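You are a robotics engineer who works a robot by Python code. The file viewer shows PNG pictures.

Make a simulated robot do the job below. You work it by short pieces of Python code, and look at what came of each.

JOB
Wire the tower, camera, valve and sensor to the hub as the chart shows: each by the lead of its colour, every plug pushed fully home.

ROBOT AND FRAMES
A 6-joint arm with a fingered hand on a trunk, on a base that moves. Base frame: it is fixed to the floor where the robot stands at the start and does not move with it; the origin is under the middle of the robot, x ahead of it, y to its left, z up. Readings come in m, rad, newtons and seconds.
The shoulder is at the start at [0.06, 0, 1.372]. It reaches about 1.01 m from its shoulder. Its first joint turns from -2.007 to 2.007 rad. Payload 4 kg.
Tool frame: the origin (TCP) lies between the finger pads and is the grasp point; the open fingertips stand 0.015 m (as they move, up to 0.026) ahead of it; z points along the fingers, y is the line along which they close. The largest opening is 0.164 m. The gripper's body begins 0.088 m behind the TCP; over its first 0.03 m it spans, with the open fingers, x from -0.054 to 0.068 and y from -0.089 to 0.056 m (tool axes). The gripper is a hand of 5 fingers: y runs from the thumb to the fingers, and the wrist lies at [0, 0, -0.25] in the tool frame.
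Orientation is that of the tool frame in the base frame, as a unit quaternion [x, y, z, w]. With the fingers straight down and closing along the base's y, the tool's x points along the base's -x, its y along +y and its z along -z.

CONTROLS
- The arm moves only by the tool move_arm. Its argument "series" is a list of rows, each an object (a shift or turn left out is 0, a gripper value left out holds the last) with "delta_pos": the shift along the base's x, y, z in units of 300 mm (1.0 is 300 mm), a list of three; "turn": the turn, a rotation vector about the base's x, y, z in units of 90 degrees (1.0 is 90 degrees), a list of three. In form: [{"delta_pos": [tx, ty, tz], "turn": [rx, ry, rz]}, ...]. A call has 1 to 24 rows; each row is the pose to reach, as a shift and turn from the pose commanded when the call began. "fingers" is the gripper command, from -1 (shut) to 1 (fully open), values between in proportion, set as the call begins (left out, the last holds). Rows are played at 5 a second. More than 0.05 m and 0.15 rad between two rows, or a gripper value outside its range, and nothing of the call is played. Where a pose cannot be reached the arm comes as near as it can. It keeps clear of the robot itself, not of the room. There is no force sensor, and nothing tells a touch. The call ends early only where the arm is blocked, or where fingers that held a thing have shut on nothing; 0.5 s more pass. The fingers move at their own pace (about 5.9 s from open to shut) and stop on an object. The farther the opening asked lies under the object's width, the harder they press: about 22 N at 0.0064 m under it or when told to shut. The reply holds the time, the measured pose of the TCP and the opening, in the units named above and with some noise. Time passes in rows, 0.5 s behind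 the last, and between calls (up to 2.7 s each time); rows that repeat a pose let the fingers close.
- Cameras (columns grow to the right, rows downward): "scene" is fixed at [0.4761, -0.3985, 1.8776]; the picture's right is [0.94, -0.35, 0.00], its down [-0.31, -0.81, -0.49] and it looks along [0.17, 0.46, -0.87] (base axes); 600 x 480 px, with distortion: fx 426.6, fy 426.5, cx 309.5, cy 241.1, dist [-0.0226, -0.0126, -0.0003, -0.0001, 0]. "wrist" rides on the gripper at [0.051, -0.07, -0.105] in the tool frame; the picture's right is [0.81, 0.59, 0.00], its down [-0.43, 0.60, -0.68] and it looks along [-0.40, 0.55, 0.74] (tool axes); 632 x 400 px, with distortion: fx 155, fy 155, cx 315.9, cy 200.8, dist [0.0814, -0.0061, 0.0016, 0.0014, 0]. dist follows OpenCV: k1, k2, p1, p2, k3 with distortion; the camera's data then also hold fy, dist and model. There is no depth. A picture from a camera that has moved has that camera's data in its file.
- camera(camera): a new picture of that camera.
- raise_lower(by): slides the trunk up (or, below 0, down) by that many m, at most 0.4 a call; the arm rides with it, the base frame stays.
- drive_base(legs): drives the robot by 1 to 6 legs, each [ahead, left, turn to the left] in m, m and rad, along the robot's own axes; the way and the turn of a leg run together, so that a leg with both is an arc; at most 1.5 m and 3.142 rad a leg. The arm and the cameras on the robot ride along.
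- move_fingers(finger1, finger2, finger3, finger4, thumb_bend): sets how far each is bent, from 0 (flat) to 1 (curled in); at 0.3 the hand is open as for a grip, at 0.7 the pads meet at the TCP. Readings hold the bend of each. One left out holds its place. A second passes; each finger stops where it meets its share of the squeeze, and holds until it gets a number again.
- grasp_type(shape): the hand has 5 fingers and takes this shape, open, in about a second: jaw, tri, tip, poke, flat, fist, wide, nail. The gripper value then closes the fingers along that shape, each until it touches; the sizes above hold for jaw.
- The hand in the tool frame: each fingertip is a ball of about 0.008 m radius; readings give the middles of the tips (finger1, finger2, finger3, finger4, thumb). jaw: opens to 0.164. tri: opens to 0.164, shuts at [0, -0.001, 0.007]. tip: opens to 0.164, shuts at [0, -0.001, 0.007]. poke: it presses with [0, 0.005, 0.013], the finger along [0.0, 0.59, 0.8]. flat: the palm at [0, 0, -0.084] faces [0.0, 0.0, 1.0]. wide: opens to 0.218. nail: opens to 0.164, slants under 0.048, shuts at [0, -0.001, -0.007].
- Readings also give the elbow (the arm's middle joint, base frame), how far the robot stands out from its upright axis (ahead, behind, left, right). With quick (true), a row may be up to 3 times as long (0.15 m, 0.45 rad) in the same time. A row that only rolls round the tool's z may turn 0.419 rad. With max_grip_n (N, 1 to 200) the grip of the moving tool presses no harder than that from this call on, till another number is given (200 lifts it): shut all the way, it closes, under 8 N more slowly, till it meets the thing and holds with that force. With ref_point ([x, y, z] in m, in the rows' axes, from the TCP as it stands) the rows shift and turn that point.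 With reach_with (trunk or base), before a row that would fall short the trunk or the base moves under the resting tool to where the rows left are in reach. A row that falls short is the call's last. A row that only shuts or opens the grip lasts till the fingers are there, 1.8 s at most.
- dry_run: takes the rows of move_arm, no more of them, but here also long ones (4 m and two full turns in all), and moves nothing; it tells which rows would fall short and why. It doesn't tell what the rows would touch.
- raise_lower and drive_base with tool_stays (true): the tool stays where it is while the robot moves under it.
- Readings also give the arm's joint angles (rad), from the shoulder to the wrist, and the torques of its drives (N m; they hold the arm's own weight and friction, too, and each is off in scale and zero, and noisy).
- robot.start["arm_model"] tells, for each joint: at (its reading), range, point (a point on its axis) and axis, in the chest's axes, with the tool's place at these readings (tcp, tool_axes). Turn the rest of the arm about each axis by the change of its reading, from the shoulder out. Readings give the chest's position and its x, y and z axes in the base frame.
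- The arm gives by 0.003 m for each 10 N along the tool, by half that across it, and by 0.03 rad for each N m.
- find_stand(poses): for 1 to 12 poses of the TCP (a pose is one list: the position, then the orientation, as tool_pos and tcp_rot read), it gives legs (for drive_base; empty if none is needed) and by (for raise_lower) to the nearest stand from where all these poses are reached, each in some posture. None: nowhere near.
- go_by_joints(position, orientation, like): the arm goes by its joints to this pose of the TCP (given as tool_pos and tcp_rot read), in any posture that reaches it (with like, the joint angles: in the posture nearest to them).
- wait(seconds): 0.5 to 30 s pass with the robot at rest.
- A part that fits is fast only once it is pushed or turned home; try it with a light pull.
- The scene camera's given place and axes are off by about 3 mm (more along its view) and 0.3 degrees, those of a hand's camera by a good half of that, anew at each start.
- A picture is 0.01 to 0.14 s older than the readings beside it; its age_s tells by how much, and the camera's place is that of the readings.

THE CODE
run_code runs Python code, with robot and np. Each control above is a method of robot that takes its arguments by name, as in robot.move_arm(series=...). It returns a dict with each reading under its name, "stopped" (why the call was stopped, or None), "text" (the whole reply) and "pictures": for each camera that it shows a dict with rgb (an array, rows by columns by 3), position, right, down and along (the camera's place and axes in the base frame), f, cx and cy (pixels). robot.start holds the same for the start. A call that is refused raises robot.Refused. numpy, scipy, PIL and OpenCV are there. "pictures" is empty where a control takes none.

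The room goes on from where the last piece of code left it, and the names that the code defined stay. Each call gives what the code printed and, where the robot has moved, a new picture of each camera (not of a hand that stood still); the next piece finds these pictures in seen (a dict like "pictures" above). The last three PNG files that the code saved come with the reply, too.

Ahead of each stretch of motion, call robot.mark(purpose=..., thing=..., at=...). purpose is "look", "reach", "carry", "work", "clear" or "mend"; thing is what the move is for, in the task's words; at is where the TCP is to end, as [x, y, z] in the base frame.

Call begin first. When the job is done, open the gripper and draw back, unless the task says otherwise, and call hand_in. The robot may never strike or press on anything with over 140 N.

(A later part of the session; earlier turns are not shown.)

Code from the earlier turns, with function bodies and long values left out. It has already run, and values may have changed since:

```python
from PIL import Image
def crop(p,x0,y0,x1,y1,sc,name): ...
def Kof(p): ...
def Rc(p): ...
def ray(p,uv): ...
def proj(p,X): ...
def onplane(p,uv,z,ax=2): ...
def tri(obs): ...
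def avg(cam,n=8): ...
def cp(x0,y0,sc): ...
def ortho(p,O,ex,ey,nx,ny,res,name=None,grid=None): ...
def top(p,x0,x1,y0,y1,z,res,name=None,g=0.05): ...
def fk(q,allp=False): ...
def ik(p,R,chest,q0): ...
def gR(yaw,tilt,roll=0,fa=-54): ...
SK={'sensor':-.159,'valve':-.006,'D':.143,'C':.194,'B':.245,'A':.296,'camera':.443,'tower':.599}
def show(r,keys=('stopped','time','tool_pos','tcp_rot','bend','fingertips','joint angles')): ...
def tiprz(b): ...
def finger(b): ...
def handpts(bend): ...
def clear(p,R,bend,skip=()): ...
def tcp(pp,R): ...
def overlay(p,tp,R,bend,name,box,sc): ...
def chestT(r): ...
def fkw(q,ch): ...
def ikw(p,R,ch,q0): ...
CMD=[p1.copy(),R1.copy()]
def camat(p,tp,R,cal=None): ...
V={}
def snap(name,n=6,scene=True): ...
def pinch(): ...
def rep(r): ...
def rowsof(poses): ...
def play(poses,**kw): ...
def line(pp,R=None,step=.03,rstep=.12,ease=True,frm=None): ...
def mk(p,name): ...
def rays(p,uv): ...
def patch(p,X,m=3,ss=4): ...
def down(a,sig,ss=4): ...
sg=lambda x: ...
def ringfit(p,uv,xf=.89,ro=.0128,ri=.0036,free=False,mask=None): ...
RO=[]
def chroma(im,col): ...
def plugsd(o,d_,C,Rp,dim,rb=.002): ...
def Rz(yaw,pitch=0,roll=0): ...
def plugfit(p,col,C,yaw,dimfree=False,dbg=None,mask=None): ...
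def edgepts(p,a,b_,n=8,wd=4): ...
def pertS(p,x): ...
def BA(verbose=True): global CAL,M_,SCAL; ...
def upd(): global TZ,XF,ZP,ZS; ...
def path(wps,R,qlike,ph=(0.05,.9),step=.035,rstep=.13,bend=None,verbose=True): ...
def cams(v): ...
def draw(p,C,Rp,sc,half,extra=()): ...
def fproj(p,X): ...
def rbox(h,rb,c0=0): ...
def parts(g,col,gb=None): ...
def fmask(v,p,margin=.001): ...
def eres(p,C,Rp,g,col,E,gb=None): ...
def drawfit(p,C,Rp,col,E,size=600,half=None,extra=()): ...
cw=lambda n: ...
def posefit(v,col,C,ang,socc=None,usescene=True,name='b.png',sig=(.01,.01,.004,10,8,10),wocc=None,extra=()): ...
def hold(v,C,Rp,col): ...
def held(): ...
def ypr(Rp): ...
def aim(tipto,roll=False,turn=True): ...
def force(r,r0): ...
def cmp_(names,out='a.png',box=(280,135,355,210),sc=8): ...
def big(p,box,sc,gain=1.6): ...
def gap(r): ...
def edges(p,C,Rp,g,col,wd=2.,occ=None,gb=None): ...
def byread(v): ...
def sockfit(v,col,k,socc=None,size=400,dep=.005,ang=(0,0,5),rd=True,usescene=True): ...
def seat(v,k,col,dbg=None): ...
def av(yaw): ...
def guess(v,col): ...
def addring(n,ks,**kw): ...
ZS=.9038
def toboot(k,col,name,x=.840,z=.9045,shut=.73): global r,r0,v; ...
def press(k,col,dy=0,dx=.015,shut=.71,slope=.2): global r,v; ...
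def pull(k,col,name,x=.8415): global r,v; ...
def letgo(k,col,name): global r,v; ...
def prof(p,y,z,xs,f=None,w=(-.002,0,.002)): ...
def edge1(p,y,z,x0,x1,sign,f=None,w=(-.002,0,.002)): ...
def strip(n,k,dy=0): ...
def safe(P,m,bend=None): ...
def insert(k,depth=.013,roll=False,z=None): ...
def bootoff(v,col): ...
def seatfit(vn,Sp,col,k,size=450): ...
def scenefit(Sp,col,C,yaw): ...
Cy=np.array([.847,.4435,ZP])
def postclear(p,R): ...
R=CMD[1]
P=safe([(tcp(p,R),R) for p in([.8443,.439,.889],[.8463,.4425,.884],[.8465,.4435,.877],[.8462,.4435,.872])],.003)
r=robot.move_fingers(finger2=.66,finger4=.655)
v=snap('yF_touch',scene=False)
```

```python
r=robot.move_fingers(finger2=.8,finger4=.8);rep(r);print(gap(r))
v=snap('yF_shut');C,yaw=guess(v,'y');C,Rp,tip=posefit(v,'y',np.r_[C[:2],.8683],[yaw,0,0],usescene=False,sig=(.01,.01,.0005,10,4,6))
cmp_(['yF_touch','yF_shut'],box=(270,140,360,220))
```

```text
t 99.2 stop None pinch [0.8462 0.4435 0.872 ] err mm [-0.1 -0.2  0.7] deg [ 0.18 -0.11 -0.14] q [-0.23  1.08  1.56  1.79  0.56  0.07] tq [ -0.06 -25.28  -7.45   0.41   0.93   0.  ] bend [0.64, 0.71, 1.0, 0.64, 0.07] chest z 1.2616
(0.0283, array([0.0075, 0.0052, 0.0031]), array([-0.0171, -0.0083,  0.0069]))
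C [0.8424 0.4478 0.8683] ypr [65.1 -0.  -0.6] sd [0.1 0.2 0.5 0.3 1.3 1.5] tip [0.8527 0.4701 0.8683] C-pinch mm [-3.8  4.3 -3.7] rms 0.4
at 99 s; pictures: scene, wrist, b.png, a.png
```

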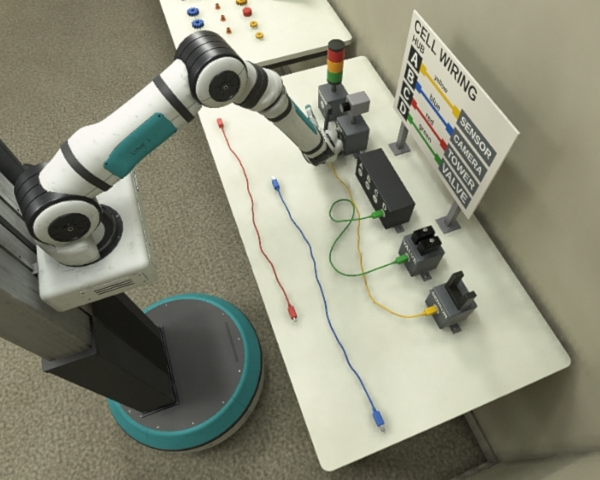

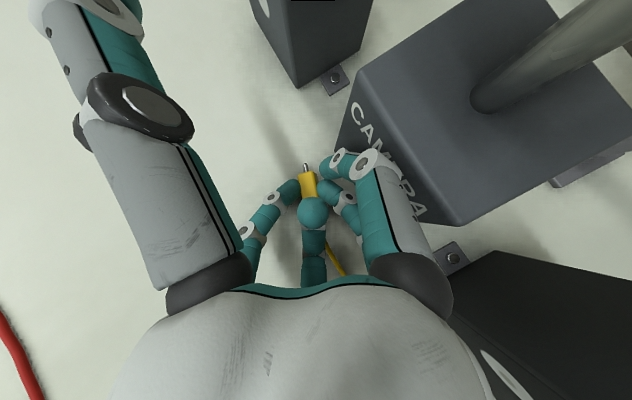

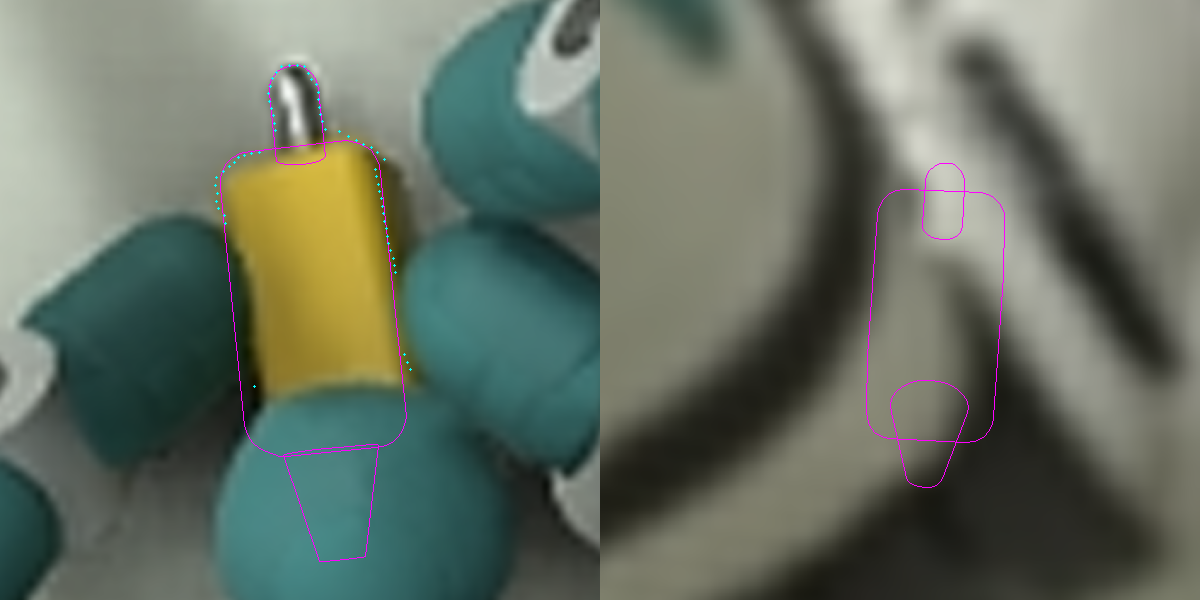

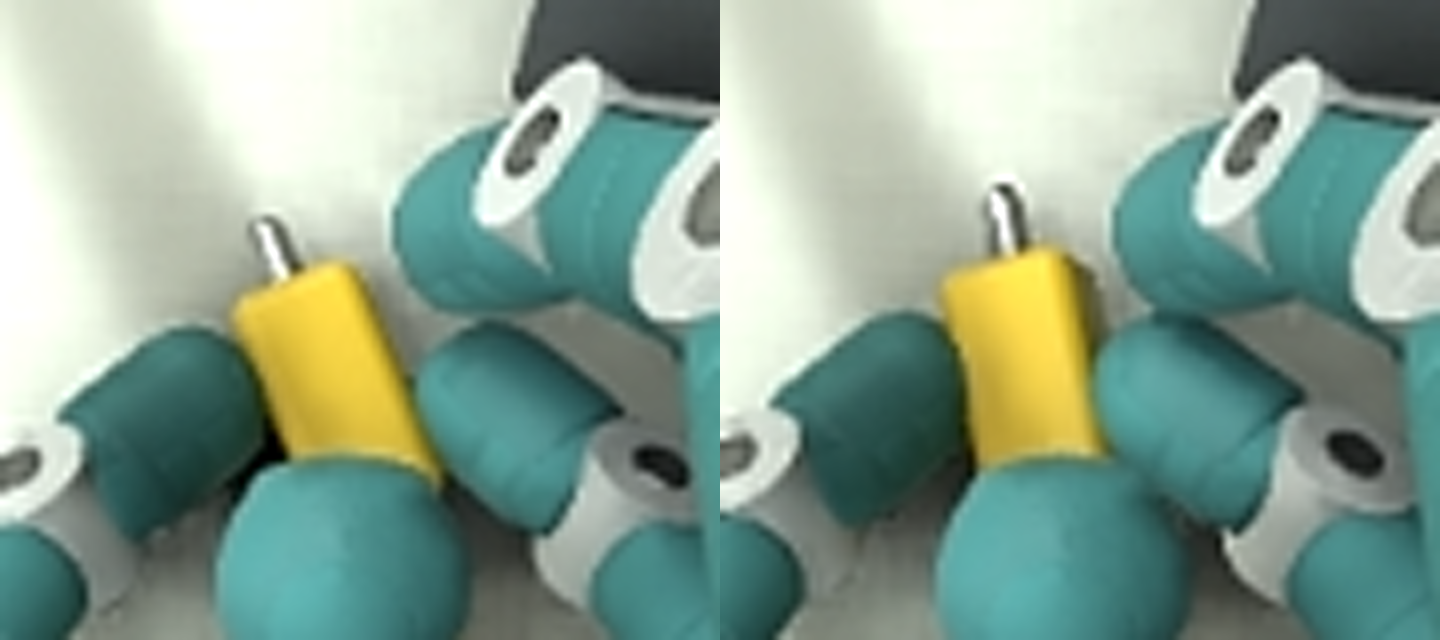

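```python
hold(v,np.array([.8433,.4468,.8705]),Rz(68,0,-15),'y')
pp,R=aim([XF-.032,SK['A'],ZS+.001]);print(pp)
P=safe(path([[.825,.432,.895],[.785,.36,.92],pp],R,[-.1,.9,0,1.9,.5,-.47,2.1],verbose=True,step=.028,ph=(.1,.9)),.003)
m=min(clear(*P[-1],[b1,.7,1,.64,0])[0] for b1 in np.arange(0,.66,.02));print(m);assert m[0]>.004
robot.mark(purpose='carry',thing='yellow lead: plug to hub socket A',at=P[-1][0].tolist())
r=play(P);print(gap(r))
v=snap('A_pre0')
crop(v,255,100,375,220,8,'a.png');crop(v['S'],300,120,400,210,10,'b.png')
```

```text
[0.8254 0.2802 0.9063]
[0.834 0.439 0.886] yaw 58 pitch -0 [-0.23  1.03  1.62  1.77  0.54  0.1 ] (0.015, 'camera', 'f1_11') 0.0192
[0.825 0.432 0.895] yaw 54 pitch -5 [-0.26  0.97  1.66  1.68  0.45  0.29] (0.022, 'camera', 'f1_11') 0.0289
[0.815 0.422 0.902] yaw 48 pitch -10 [-0.28  0.91  1.71  1.58  0.35  0.49] (0.0295, 'camera', 'f1_11') 0.0359
[0.806 0.41  0.908] yaw 42 pitch -14 [-0.31  0.86  1.76  1.48  0.24  0.69] (0.0376, 'lens', 'cam') 0.0418
[0.797 0.396 0.913] yaw 35 pitch -16 [-0.33  0.82  1.8   1.38  0.14  0.9 ] (0.0437, 'lens', 'cam') 0.0463
[0.79  0.382 0.917] yaw 27 pitch -17 [-0.36  0.79  1.85  1.27  0.03  1.11] (0.0518, 'lens', 'cam') 0.0495
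[0.786 0.368 0.92 ] yaw 20 pitch -16 [-0.38  0.77  1.9   1.17 -0.08  1.32] (0.0499, 'lens', 'f5_16') 0.0511
[0.785 0.354 0.92 ] yaw 13 pitch -13 [-0.4   0.76  1.93  1.06 -0.19  1.54] (0.0409, 'lens', 'f5_17') 0.0509
[0.788 0.34  0.919] yaw 6 pitch -10 [-0.41  0.77  1.96  0.95 -0.3   1.75] (0.0324, 'lens', 'f5_17') 0.0503
[0.793 0.325 0.918] yaw 1 pitch -5 [-0.4   0.79  1.98  0.85 -0.4   1.95] (0.0266, 'lens', 'f5_17') 0.0493
[0.801 0.309 0.915] yaw -4 pitch -1 [-0.39  0.82  1.99  0.76 -0.49  2.13] (0.0377, 'lens', 'f5_17') 0.0474
[0.814 0.292 0.911] yaw -8 pitch 1 [-0.36  0.85  1.97  0.72 -0.53  2.21] (0.0485, 'hub', 'f5_17') 0.0434
[0.825 0.28  0.906] yaw -9 pitch 1 [-0.33  0.87  1.94  0.72 -0.53  2.21] (0.0377, 'hub', 'f5_17') 0.039
13 rows; end [-0.33  0.87  1.94  0.72 -0.53  2.21] min clear (0.015, 'camera', 'f1_11') (0.0192, 'table', 'f4_17')
clearance (0.0074, 'camera', 'f1_11')
(0.0143, 'hub', 'f1_17')
t 102.2 stop None pinch [0.8254 0.2802 0.9063] err mm [-0.  -0.3  1.6] deg [-0.24 -0.02  0.01] q [-0.33  0.87  1.95  0.72 -0.53  2.21] tq [ -0.45 -22.26  -5.98   0.    -1.05  -0.06] bend [0.64, 0.71, 1.0, 0.64, 0.07] chest z 1.2616
(0.0272, array([0.0057, 0.0061, 0.0036]), array([-0.0171, -0.0083,  0.0069]))
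at 102 s; pictures: scene, wrist, a.png, b.png
```

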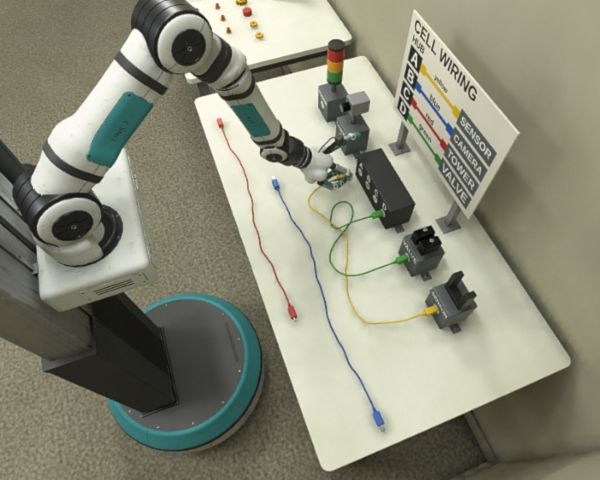

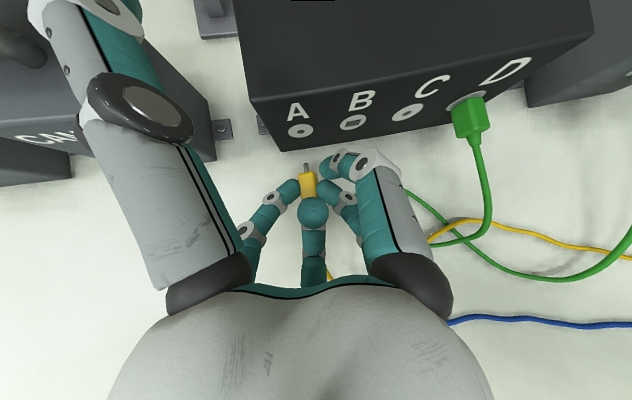

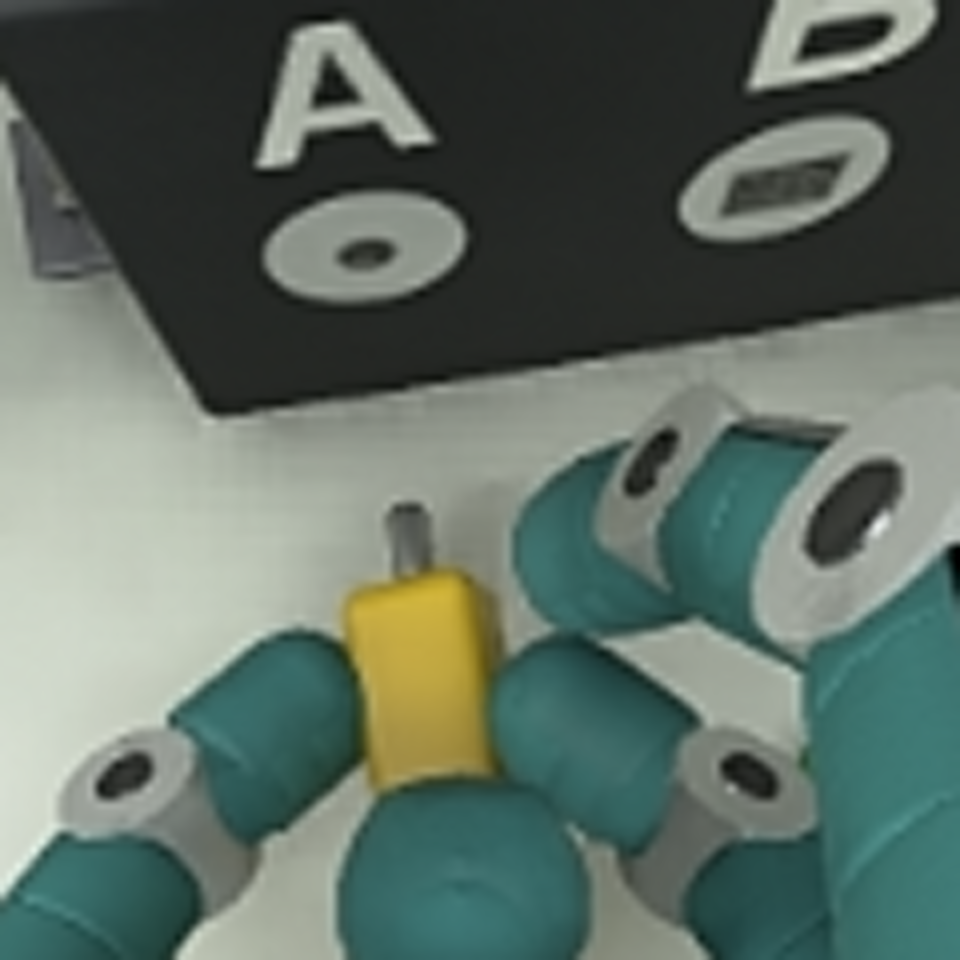

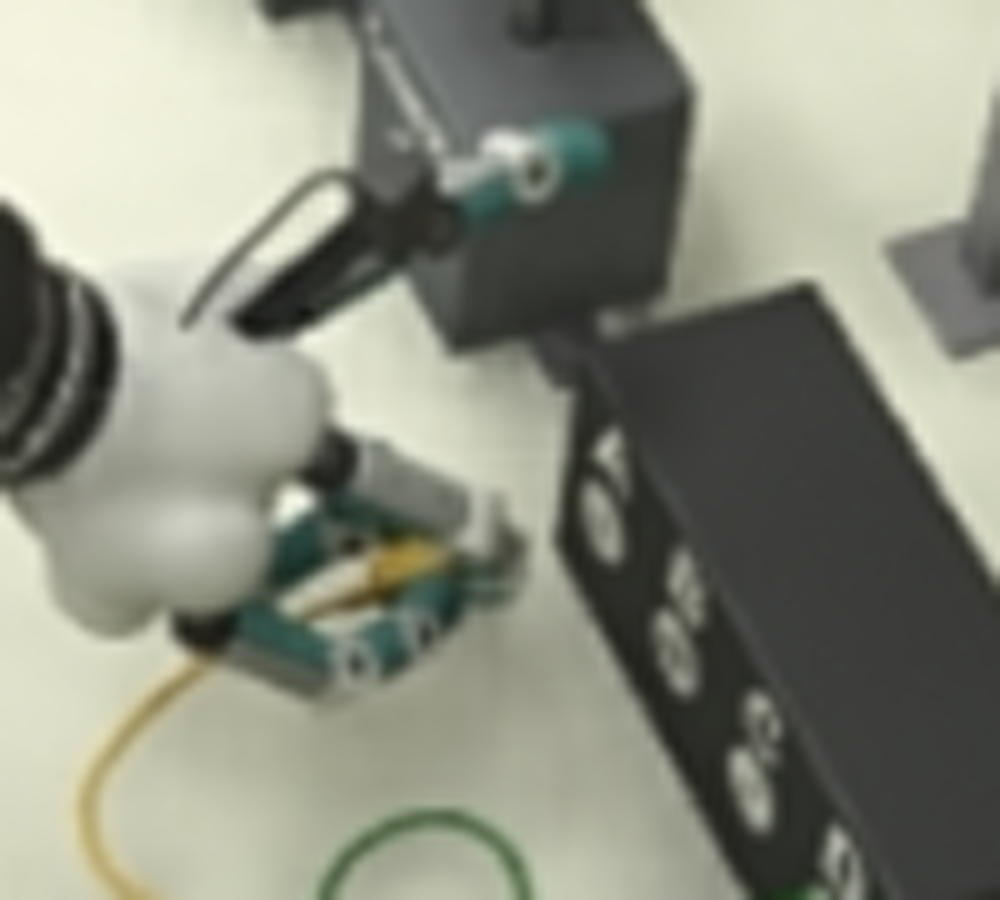

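```python
r=robot.move_fingers(finger1=0);rep(r);print(r['fingertips'])
if r['bend'][0]>.15: r=robot.wait(seconds=1.0);rep(r);print(r['fingertips'])
v=snap('A_pre');addring('A_pre',['A','C'])
p=cams(v)[0];print('B',ringfit(p,proj(p,[XF,SK['B'],ZS])[0],xf=XF,ro=.0123,ri=.0058)[1])
C,Rp,tip=held();print('expected',C,ypr(Rp),tip)
C,Rp,tip=posefit(v,'y',C,ypr(Rp),usescene=False,sig=(.01,.01,.001,10,8,10))
crop(v['S'],320,160,370,195,20,'a.png')
```

```text
t 103.5 stop None pinch [0.8254 0.2802 0.9063] err mm [-0.3  0.9  0.5] deg [-0.24 -0.02  0.01] q [-0.33  0.87  1.95  0.72 -0.53  2.21] tq [ -0.1  -22.04  -6.14  -0.1   -0.95   0.01] bend [0.44, 0.71, 1.0, 0.64, 0.07] chest z 1.2616
[[0.057, -0.0181, 0.0128], [0.0057, 0.0061, 0.0036], [0.0121, -0.0164, -0.0478], [-0.0171, -0.0083, 0.0069], [-0.0005, -0.1192, -0.0124]]
t 104.5 stop None pinch [0.8254 0.2802 0.9063] err mm [-0.3  0.9  0.5] deg [-0.24 -0.02  0.01] q [-0.33  0.87  1.95  0.72 -0.53  2.21] tq [  0.06 -22.05  -6.24  -0.13  -0.96   0.01] bend [0.4, 0.71, 1.0, 0.64, 0.07] chest z 1.2616
[[0.0638, -0.0214, 0.0117], [0.0057, 0.0061, 0.0036], [0.0121, -0.0164, -0.0478], [-0.0171, -0.0083, 0.0069], [-0.0005, -0.1192, -0.0124]]
A ring [0.2834 0.9024 0.0122 0.0033] 6.6
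C ring [0.1892 0.8967 0.0215 0.0119] 26.8
B [ 0.2331  0.9022  0.012   0.0063 -0.0001]
expected [0.8274 0.2841 0.9048] [ -0.  -0. -15.] [0.8519 0.2841 0.9048]
C [0.8269 0.2834 0.9054] ypr [  0.3   2.4 -15.3] sd [0.3 0.1 1.1 0.3 1.1 1.4] tip [0.8515 0.2835 0.9065] C-pinch mm [ 1.5  3.2 -0.9] rms 0.14
at 104 s; pictures: scene, wrist, b.png, a.png
```

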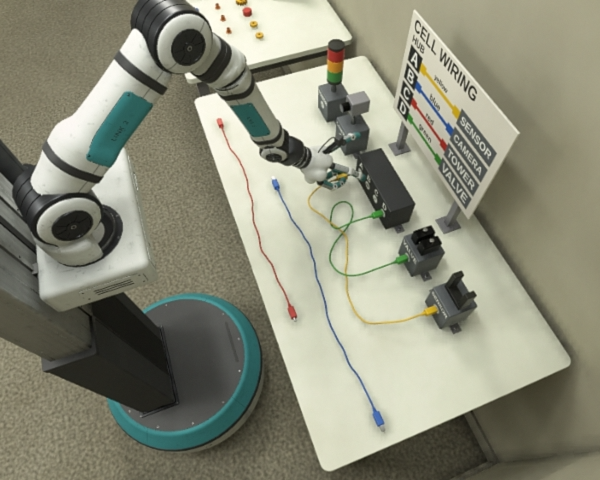

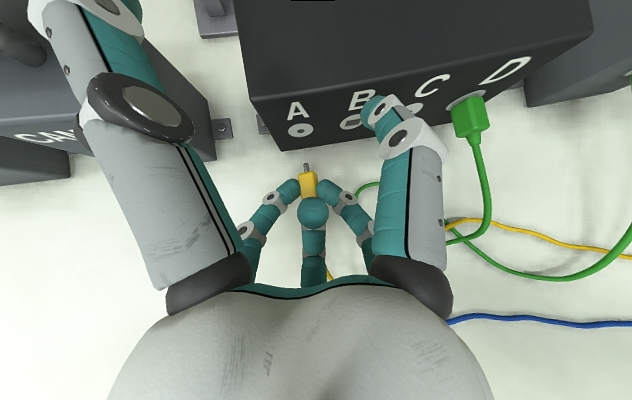

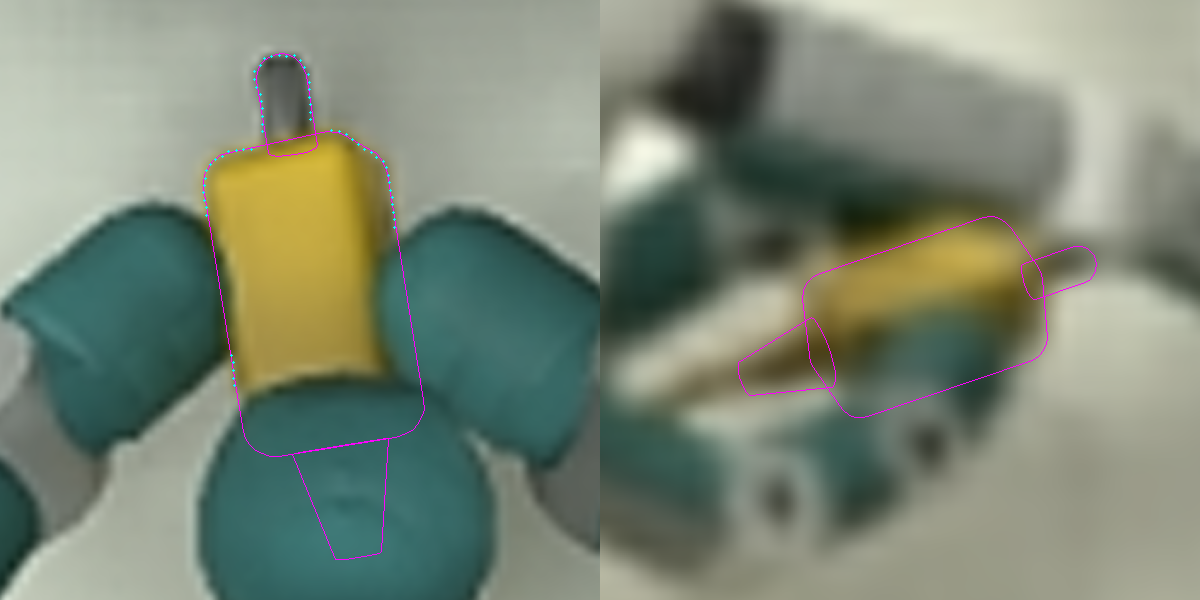

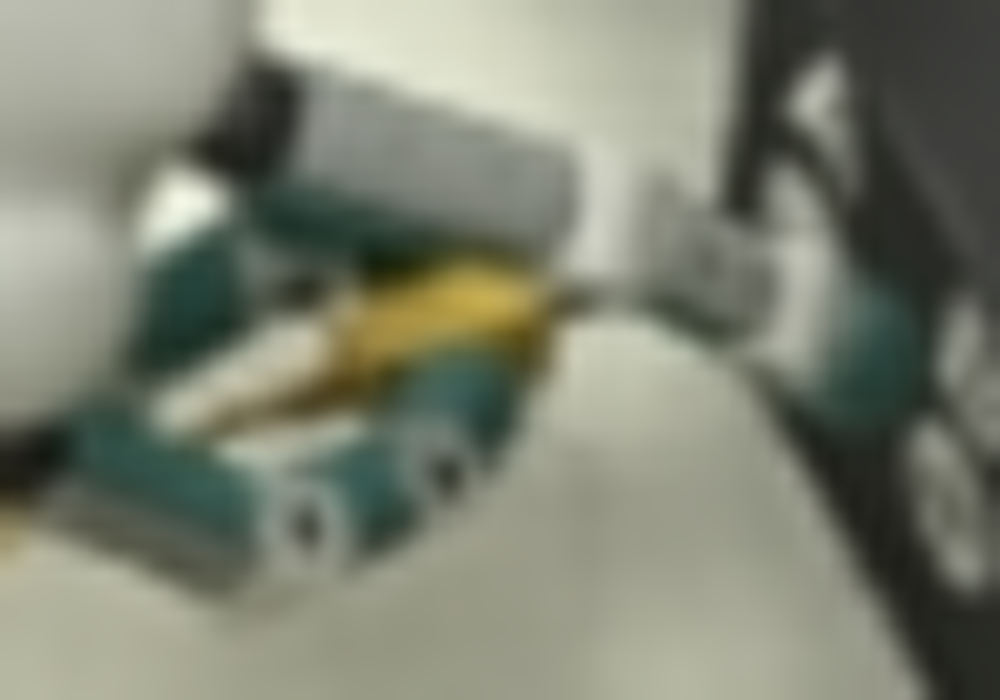

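```python
RO[:]=[o for o in RO if o[:2]!=('A_pre','C')]
r=robot.move_fingers(finger1=0);rep(r);print(r['fingertips'])
```

```text
t 105.5 stop None pinch [0.8254 0.2802 0.9063] err mm [-0.3  0.9  0.6] deg [-0.24 -0.02  0.01] q [-0.33  0.87  1.95  0.72 -0.53  2.21] tq [  0.25 -22.    -6.25  -0.11  -0.96  -0.01] bend [0.2, 0.71, 1.0, 0.64, 0.07] chest z 1.2616
[[0.0982, -0.0316, -0.0003], [0.0057, 0.0061, 0.0036], [0.0121, -0.0164, -0.0478], [-0.0171, -0.0083, 0.0069], [-0.0005, -0.1192, -0.0124]]
at 106 s; pictures: scene, wrist
```

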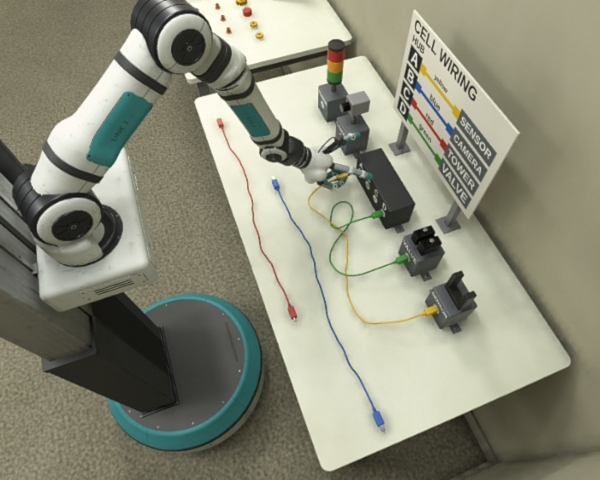

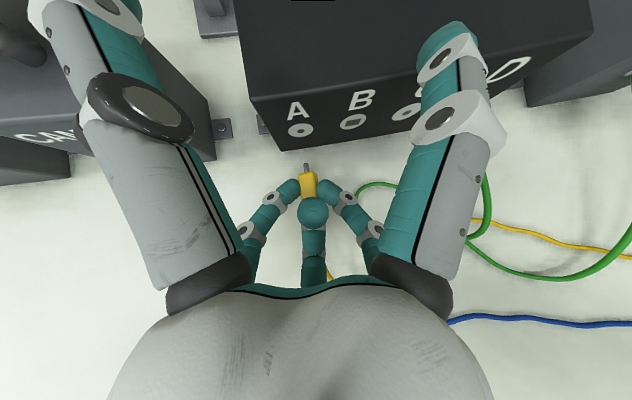

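```python
v=snap('A_pre2');SK['A']=.2835
t=proj(cams(v)[1],C)[0]
C2,Rp2,tip2=posefit(v,'y',C,ypr(Rp),sig=(.01,.01,.002,10,8,10),socc=lambda u:(t[0]-5<u[0]<t[0]+6.5))
hold(v,C+[0,0,.0003],Rz(.3,3,-15),'y')
r0=r;P=insert('A',depth=.0105)
robot.mark(purpose='work',thing='yellow plug into hub socket A',at=P[-1][0].tolist())
assert abs(tip2[2]-held()[2][2])<.002
r=play(P);print('F',force(r,r0),gap(r))
v=snap('A_push');seat(v,'A','y');cmp_(['A_pre2','A_push'],box=(270,125,360,220),sc=8)
```

```text
C [0.8266 0.2833 0.9067] ypr [  0.4   2.7 -14.3] sd [0.2 0.1 0.6 0.3 1.  1.2] tip [0.8511 0.2835 0.9079] C-pinch mm [1.2 3.1 0.4] rms 0.19
clearance (0.0054, 'hub', 'f4_17')
t 108.0 stop None pinch [0.8684 0.2803 0.9064] err mm [-2.7  0.2 -0.3] deg [0.09 0.16 0.35] q [-0.3   0.91  1.79  0.91 -0.39  1.99] tq [  1.45 -24.46 -10.    -0.23  -1.68  -0.03] bend [0.16, 0.71, 1.0, 0.64, 0.07] chest z 1.2615
F [ 6.7717 -0.0973 -0.6413] (0.0263, array([0.0047, 0.0067, 0.0028]), array([-0.0177, -0.0064,  0.0068]))
gap mm 6.0 ring off [-0.1 -1.4]
at 108 s; pictures: scene, wrist, b.png, a.png
```

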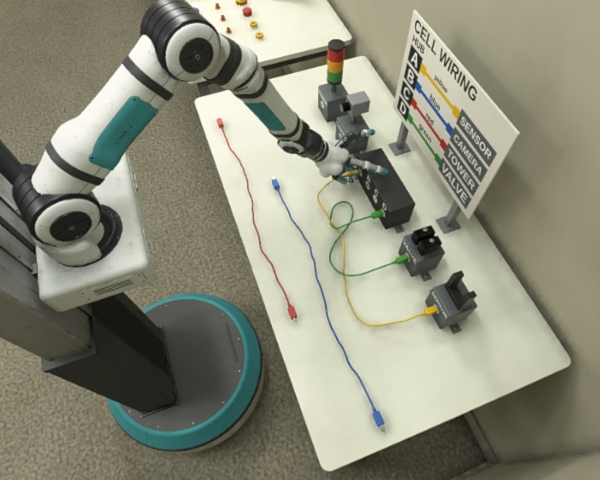

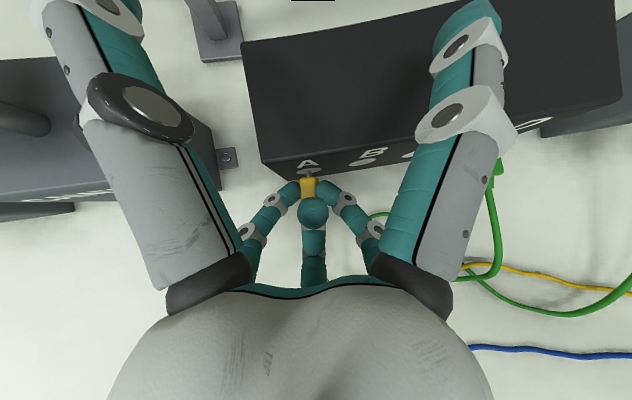

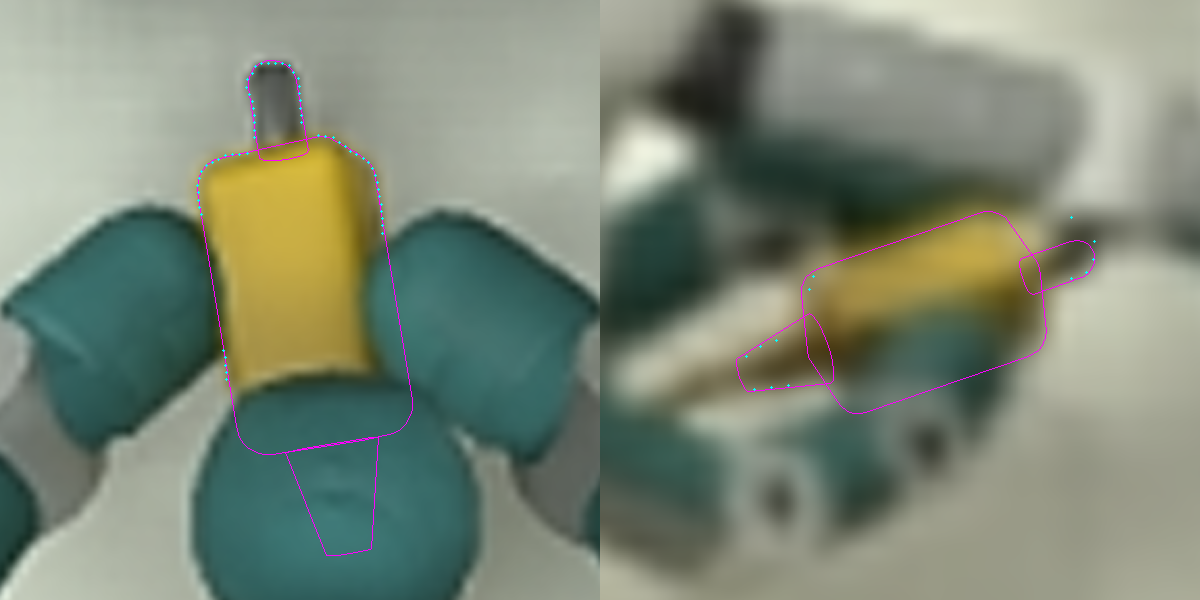

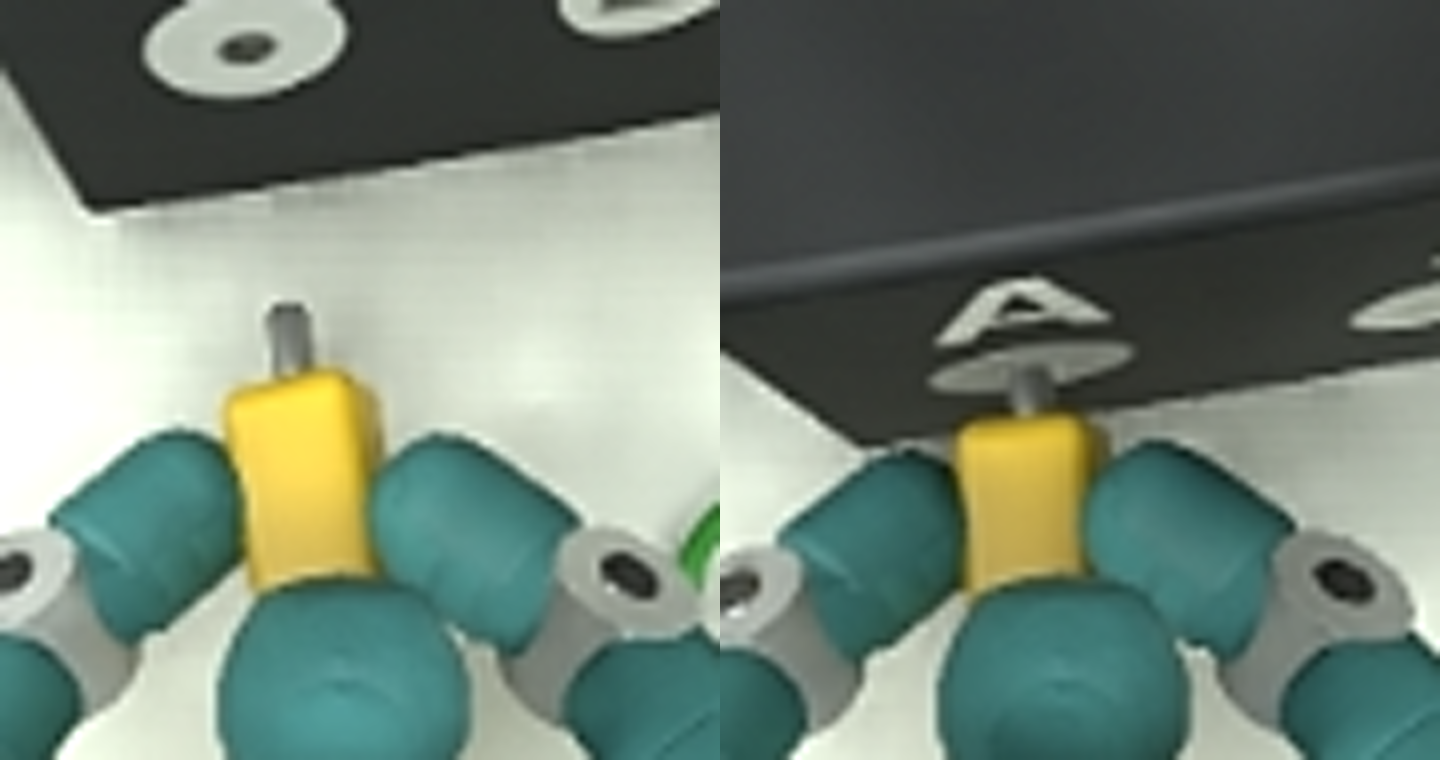

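```python
r=play(line(pinch()+[.0015,-.0018,.0015],step=.001,ease=False));print('F',force(r,r0),gap(r))
v=snap('A_push2');seat(v,'A','y');cmp_(['A_push','A_push2'],box=(270,140,360,220),sc=8)
Image.fromarray(np.hstack([big(V[n]['S'],(332,155,372,195),17,1.3) for n in('A_push','A_push2')])).save('b.png')
```

```text
t 108.9 stop None pinch [0.8699 0.2785 0.9079] err mm [-3.5  1.3 -2.2] deg [0.1  0.23 0.46] q [-0.29  0.91  1.79  0.9  -0.39  1.99] tq [  2.47 -25.47  -9.97  -0.3   -1.97   0.07] bend [0.16, 0.71, 1.0, 0.64, 0.07] chest z 1.2615
F [ 6.4704 -1.2031  0.7305] (0.0269, array([0.0048, 0.0064, 0.0036]), array([-0.0191, -0.0056,  0.0068]))
gap mm 5.2 ring off [-1.1 -0.5]
at 109 s; pictures: scene, wrist, a.png, b.png
```

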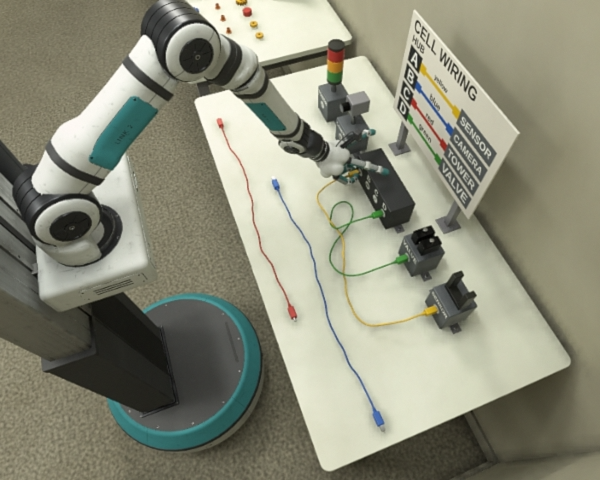

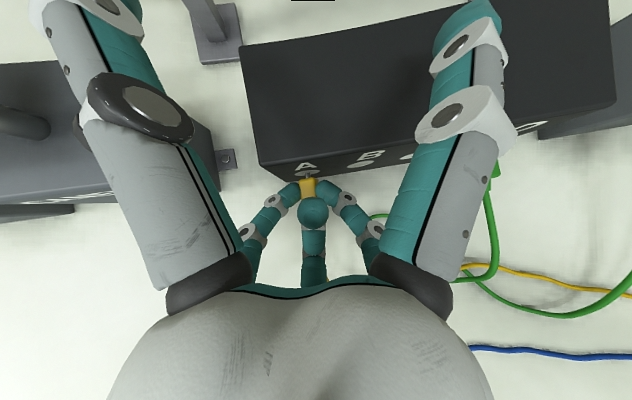

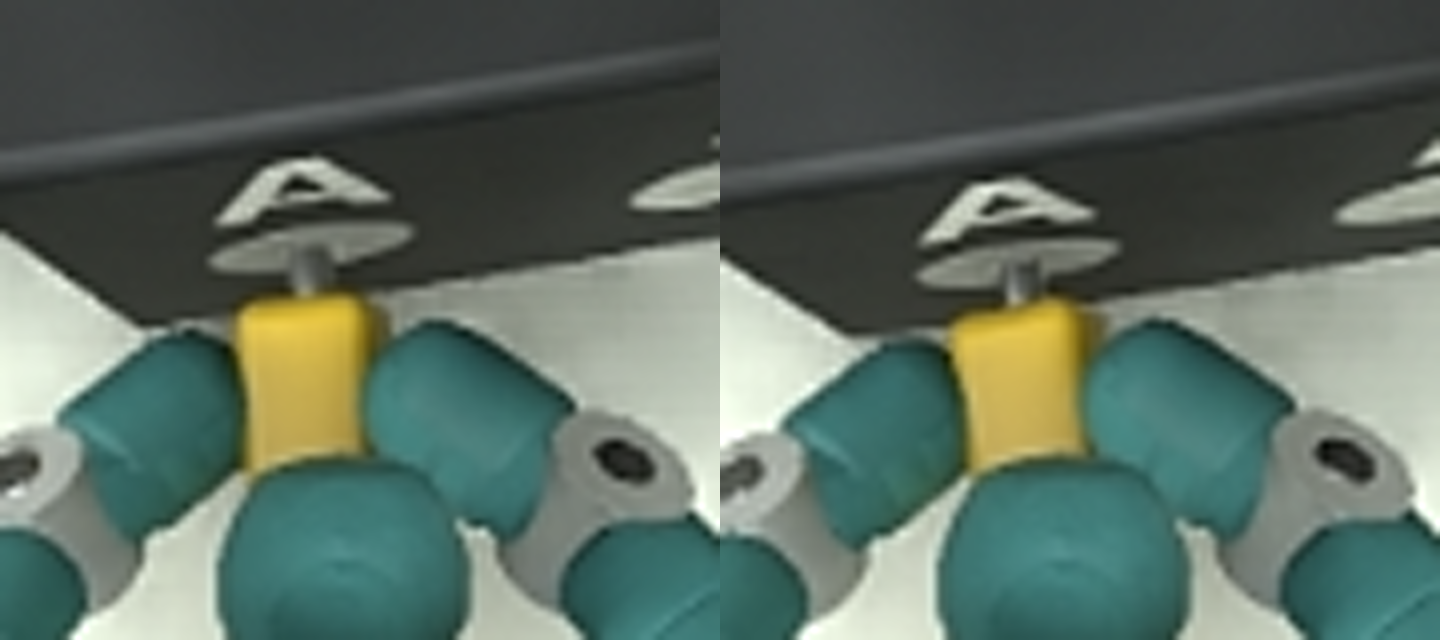

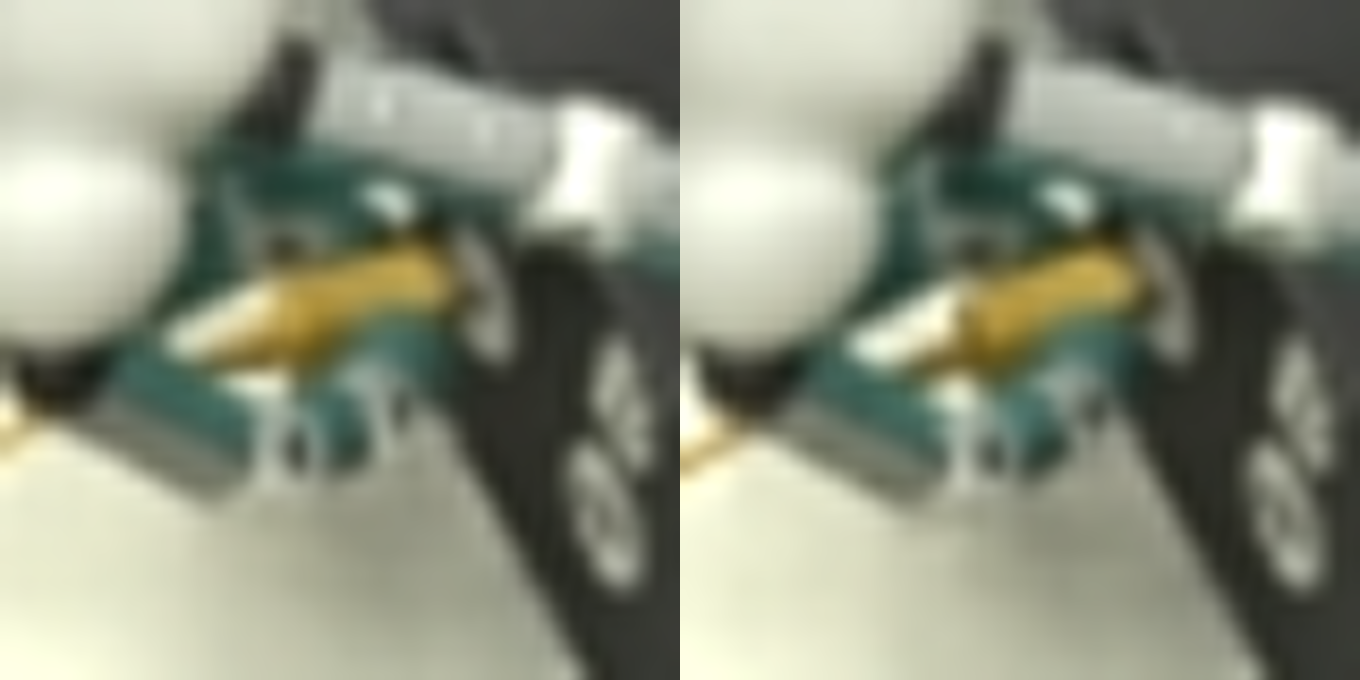

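```python
r=play(line(pinch()+[.0007,0,.0018],step=.001,ease=False));print('F',force(r,r0),gap(r))
v=snap('A_push3');g=seat(v,'A','y');cmp_(['A_push2','A_push3'],box=(270,140,360,220),sc=8,out='b.png')
def toboot(k,col,name,x=.840,z=.904,**kw):
    global r,r0,v
    robot.mark(purpose='work',thing='press the %s home'%name,at=tcp([x+.015,SK[k],z],gR(0,45)).tolist())
    r=robot.move_fingers(finger2=.622,finger4=.622,**kw);rep(r)
    r=play(safe(line([x,SK[k],z],gR(0,45),step=.014),.002));r0=r
    v=snap(k+'_back');seat(v,k,col)
if g<.00505:
    toboot('A','y','yellow plug in hub socket A',finger1=0);bootoff(v,'y');cmp_(['A_back'],box=(270,125,360,220),sc=8)
```

```text
t 109.4 stop None pinch [0.8706 0.2785 0.9097] err mm [-3.1  1.8 -0.8] deg [0.1  0.23 0.46] q [-0.29  0.9   1.79  0.91 -0.39  1.98] tq [  2.41 -24.81 -10.12  -0.12  -1.98  -0.01] bend [0.16, 0.71, 1.0, 0.64, 0.07] chest z 1.2615
F [ 6.8447 -1.5137 -0.0032] (0.0263, array([0.0048, 0.0064, 0.0036]), array([-0.0188, -0.0045,  0.0075]))
gap mm 4.8 ring off [-0.5  0.1]
t 110.8 stop None pinch [0.8706 0.2785 0.9097] err mm [ 0.  -0.5  0.9] deg [-0.    0.1   0.15] q [-0.29  0.9   1.78  0.91 -0.39  1.98] tq [ -0.12 -23.51  -7.09  -0.15  -0.81  -0.01] bend [0.03, 0.62, 1.0, 0.62, 0.07] chest z 1.2604
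clearance (0.0068, 'hub', 'f4_17')
t 111.8 stop None pinch [0.84   0.2835 0.904 ] err mm [-0.2 -0.5  0.5] deg [-0.04  0.04 -0.09] q [-0.27  0.87  1.92  0.44 -0.46  2.31] tq [  0.39 -22.3   -6.9   -0.11  -0.85   0.05] bend [0.03, 0.62, 1.0, 0.62, 0.07] chest z 1.2604
gap mm 4.6 ring off [ 0.  -0.3]
boot offset mm [1.1 1.1]
at 112 s; pictures: scene, wrist, b.png, a.png
```

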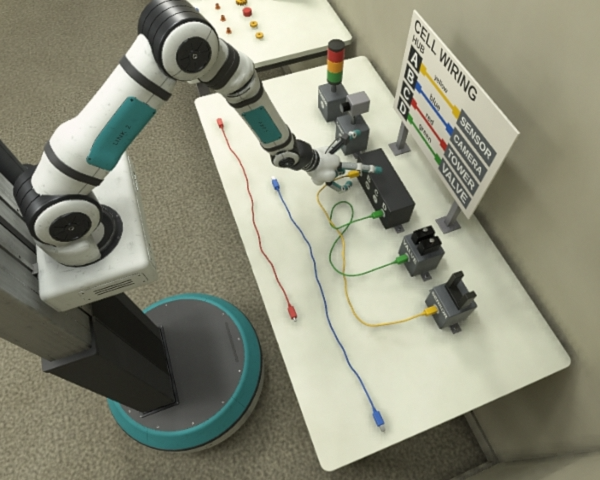

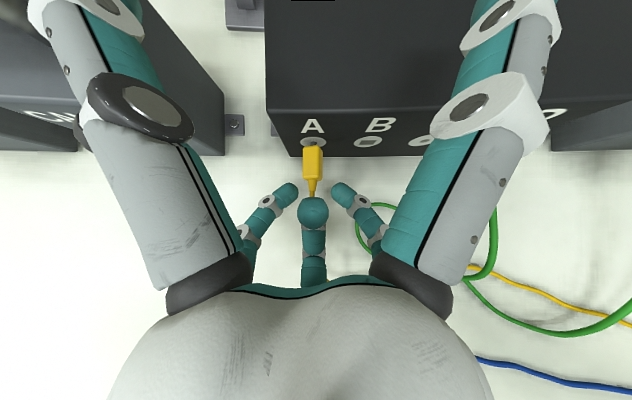

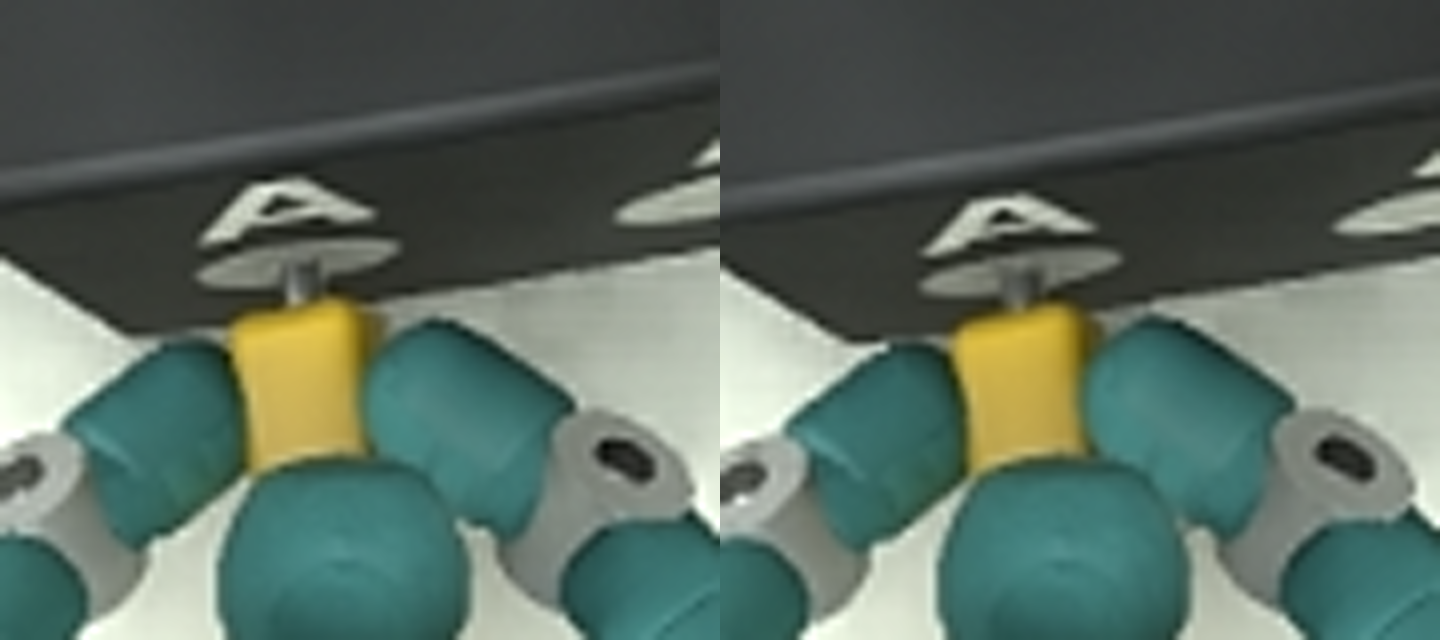

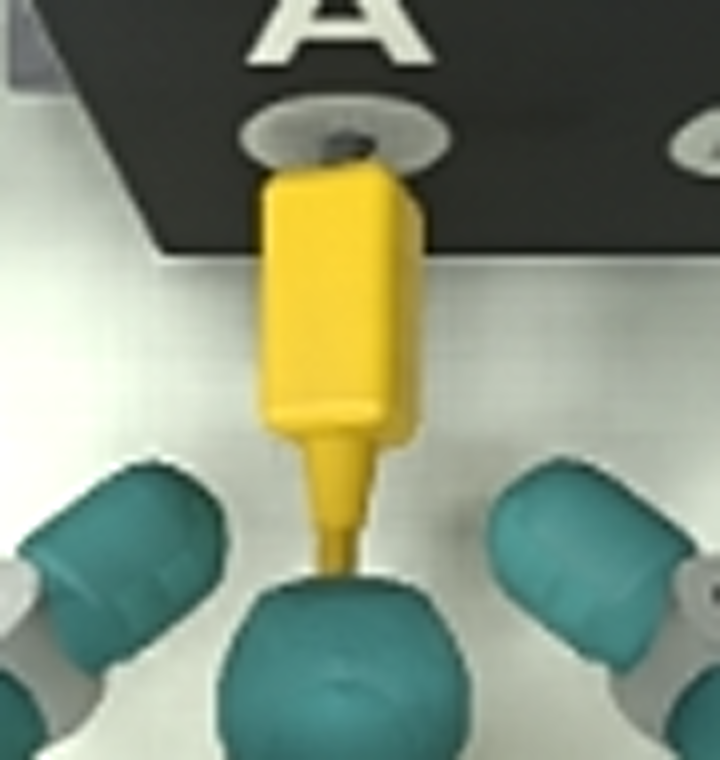

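```python
def finish(k,col,name,dy=0,dx=.018):
    g=press(k,col,dy=dy,dx=dx,slope=.18)
    if g<.0003:
        g=pull(k,col,name,x=.841)
        if g<.0012:
            letgo(k,col,name);cmp_([k+'_press',k+'_pull',k+'_done'],box=(280,125,350,220),sc=7)
finish('A','y','yellow plug in hub socket A',dy=.0008)
top(cams(v)[1],0.48,1.0,-0.42,0.82,ZP,0.001,'c.png');
```

```text
t 113.1 stop None pinch [0.84   0.2835 0.904 ] err mm [-0.7 -0.6  0.3] deg [-0.11  0.22 -0.06] q [-0.27  0.87  1.92  0.44 -0.46  2.31] tq [  0.32 -23.16  -7.33  -0.04  -1.34   0.  ] bend [0.03, 0.68, 1.0, 0.68, 0.07] chest z 1.2604
(0.0197, array([0.0055, 0.0082, 0.0075]), array([-0.0109, -0.0027,  0.008 ]))
t 115.4 stop None pinch [0.858  0.2843 0.9071] err mm [-9.4 -0.2 -1.8] deg [-0.09  0.75 -0.11] q [-0.26  0.88  1.88  0.47 -0.42  2.27] tq [  2.17 -27.29 -14.67  -0.3   -3.67  -0.06] bend [0.03, 0.68, 1.0, 0.68, 0.07] chest z 1.2613
F [14.7964 -0.3593  0.8365] (0.019, array([0.0035, 0.0115, 0.0088]), array([-0.0121,  0.0007,  0.0076]))
gap mm -0.3 ring off [-1.4 -0.4]
t 116.9 stop None pinch [0.841  0.2843 0.904 ] err mm [ 2.8 -0.4  1.8] deg [-0.07 -0.1  -0.16] q [-0.27  0.87  1.92  0.44 -0.46  2.31] tq [ -0.75 -20.82  -4.6    0.02  -0.15  -0.01] bend [0.03, 0.69, 1.0, 0.69, 0.07] chest z 1.261
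F [-4.9478  0.2972  0.7112] (0.0177, array([0.0043, 0.0091, 0.0077]), array([-0.0099, -0.0015,  0.0072]))
gap mm -0.3 ring off [ 0.4 -0.4]
t 117.9 stop None pinch [0.841  0.2843 0.904 ] err mm [-0.3 -0.6  0.3] deg [-0.1   0.1  -0.22] q [-0.27  0.87  1.92  0.44 -0.46  2.31] tq [ -0.12 -22.55  -6.49  -0.04  -0.95  -0.03] bend [0.03, 0.62, 1.0, 0.62, 0.07] chest z 1.2611
gap mm -0.0 ring off [-0.2 -1. ]
at 118 s; pictures: scene, wrist, a.png, c.png
```

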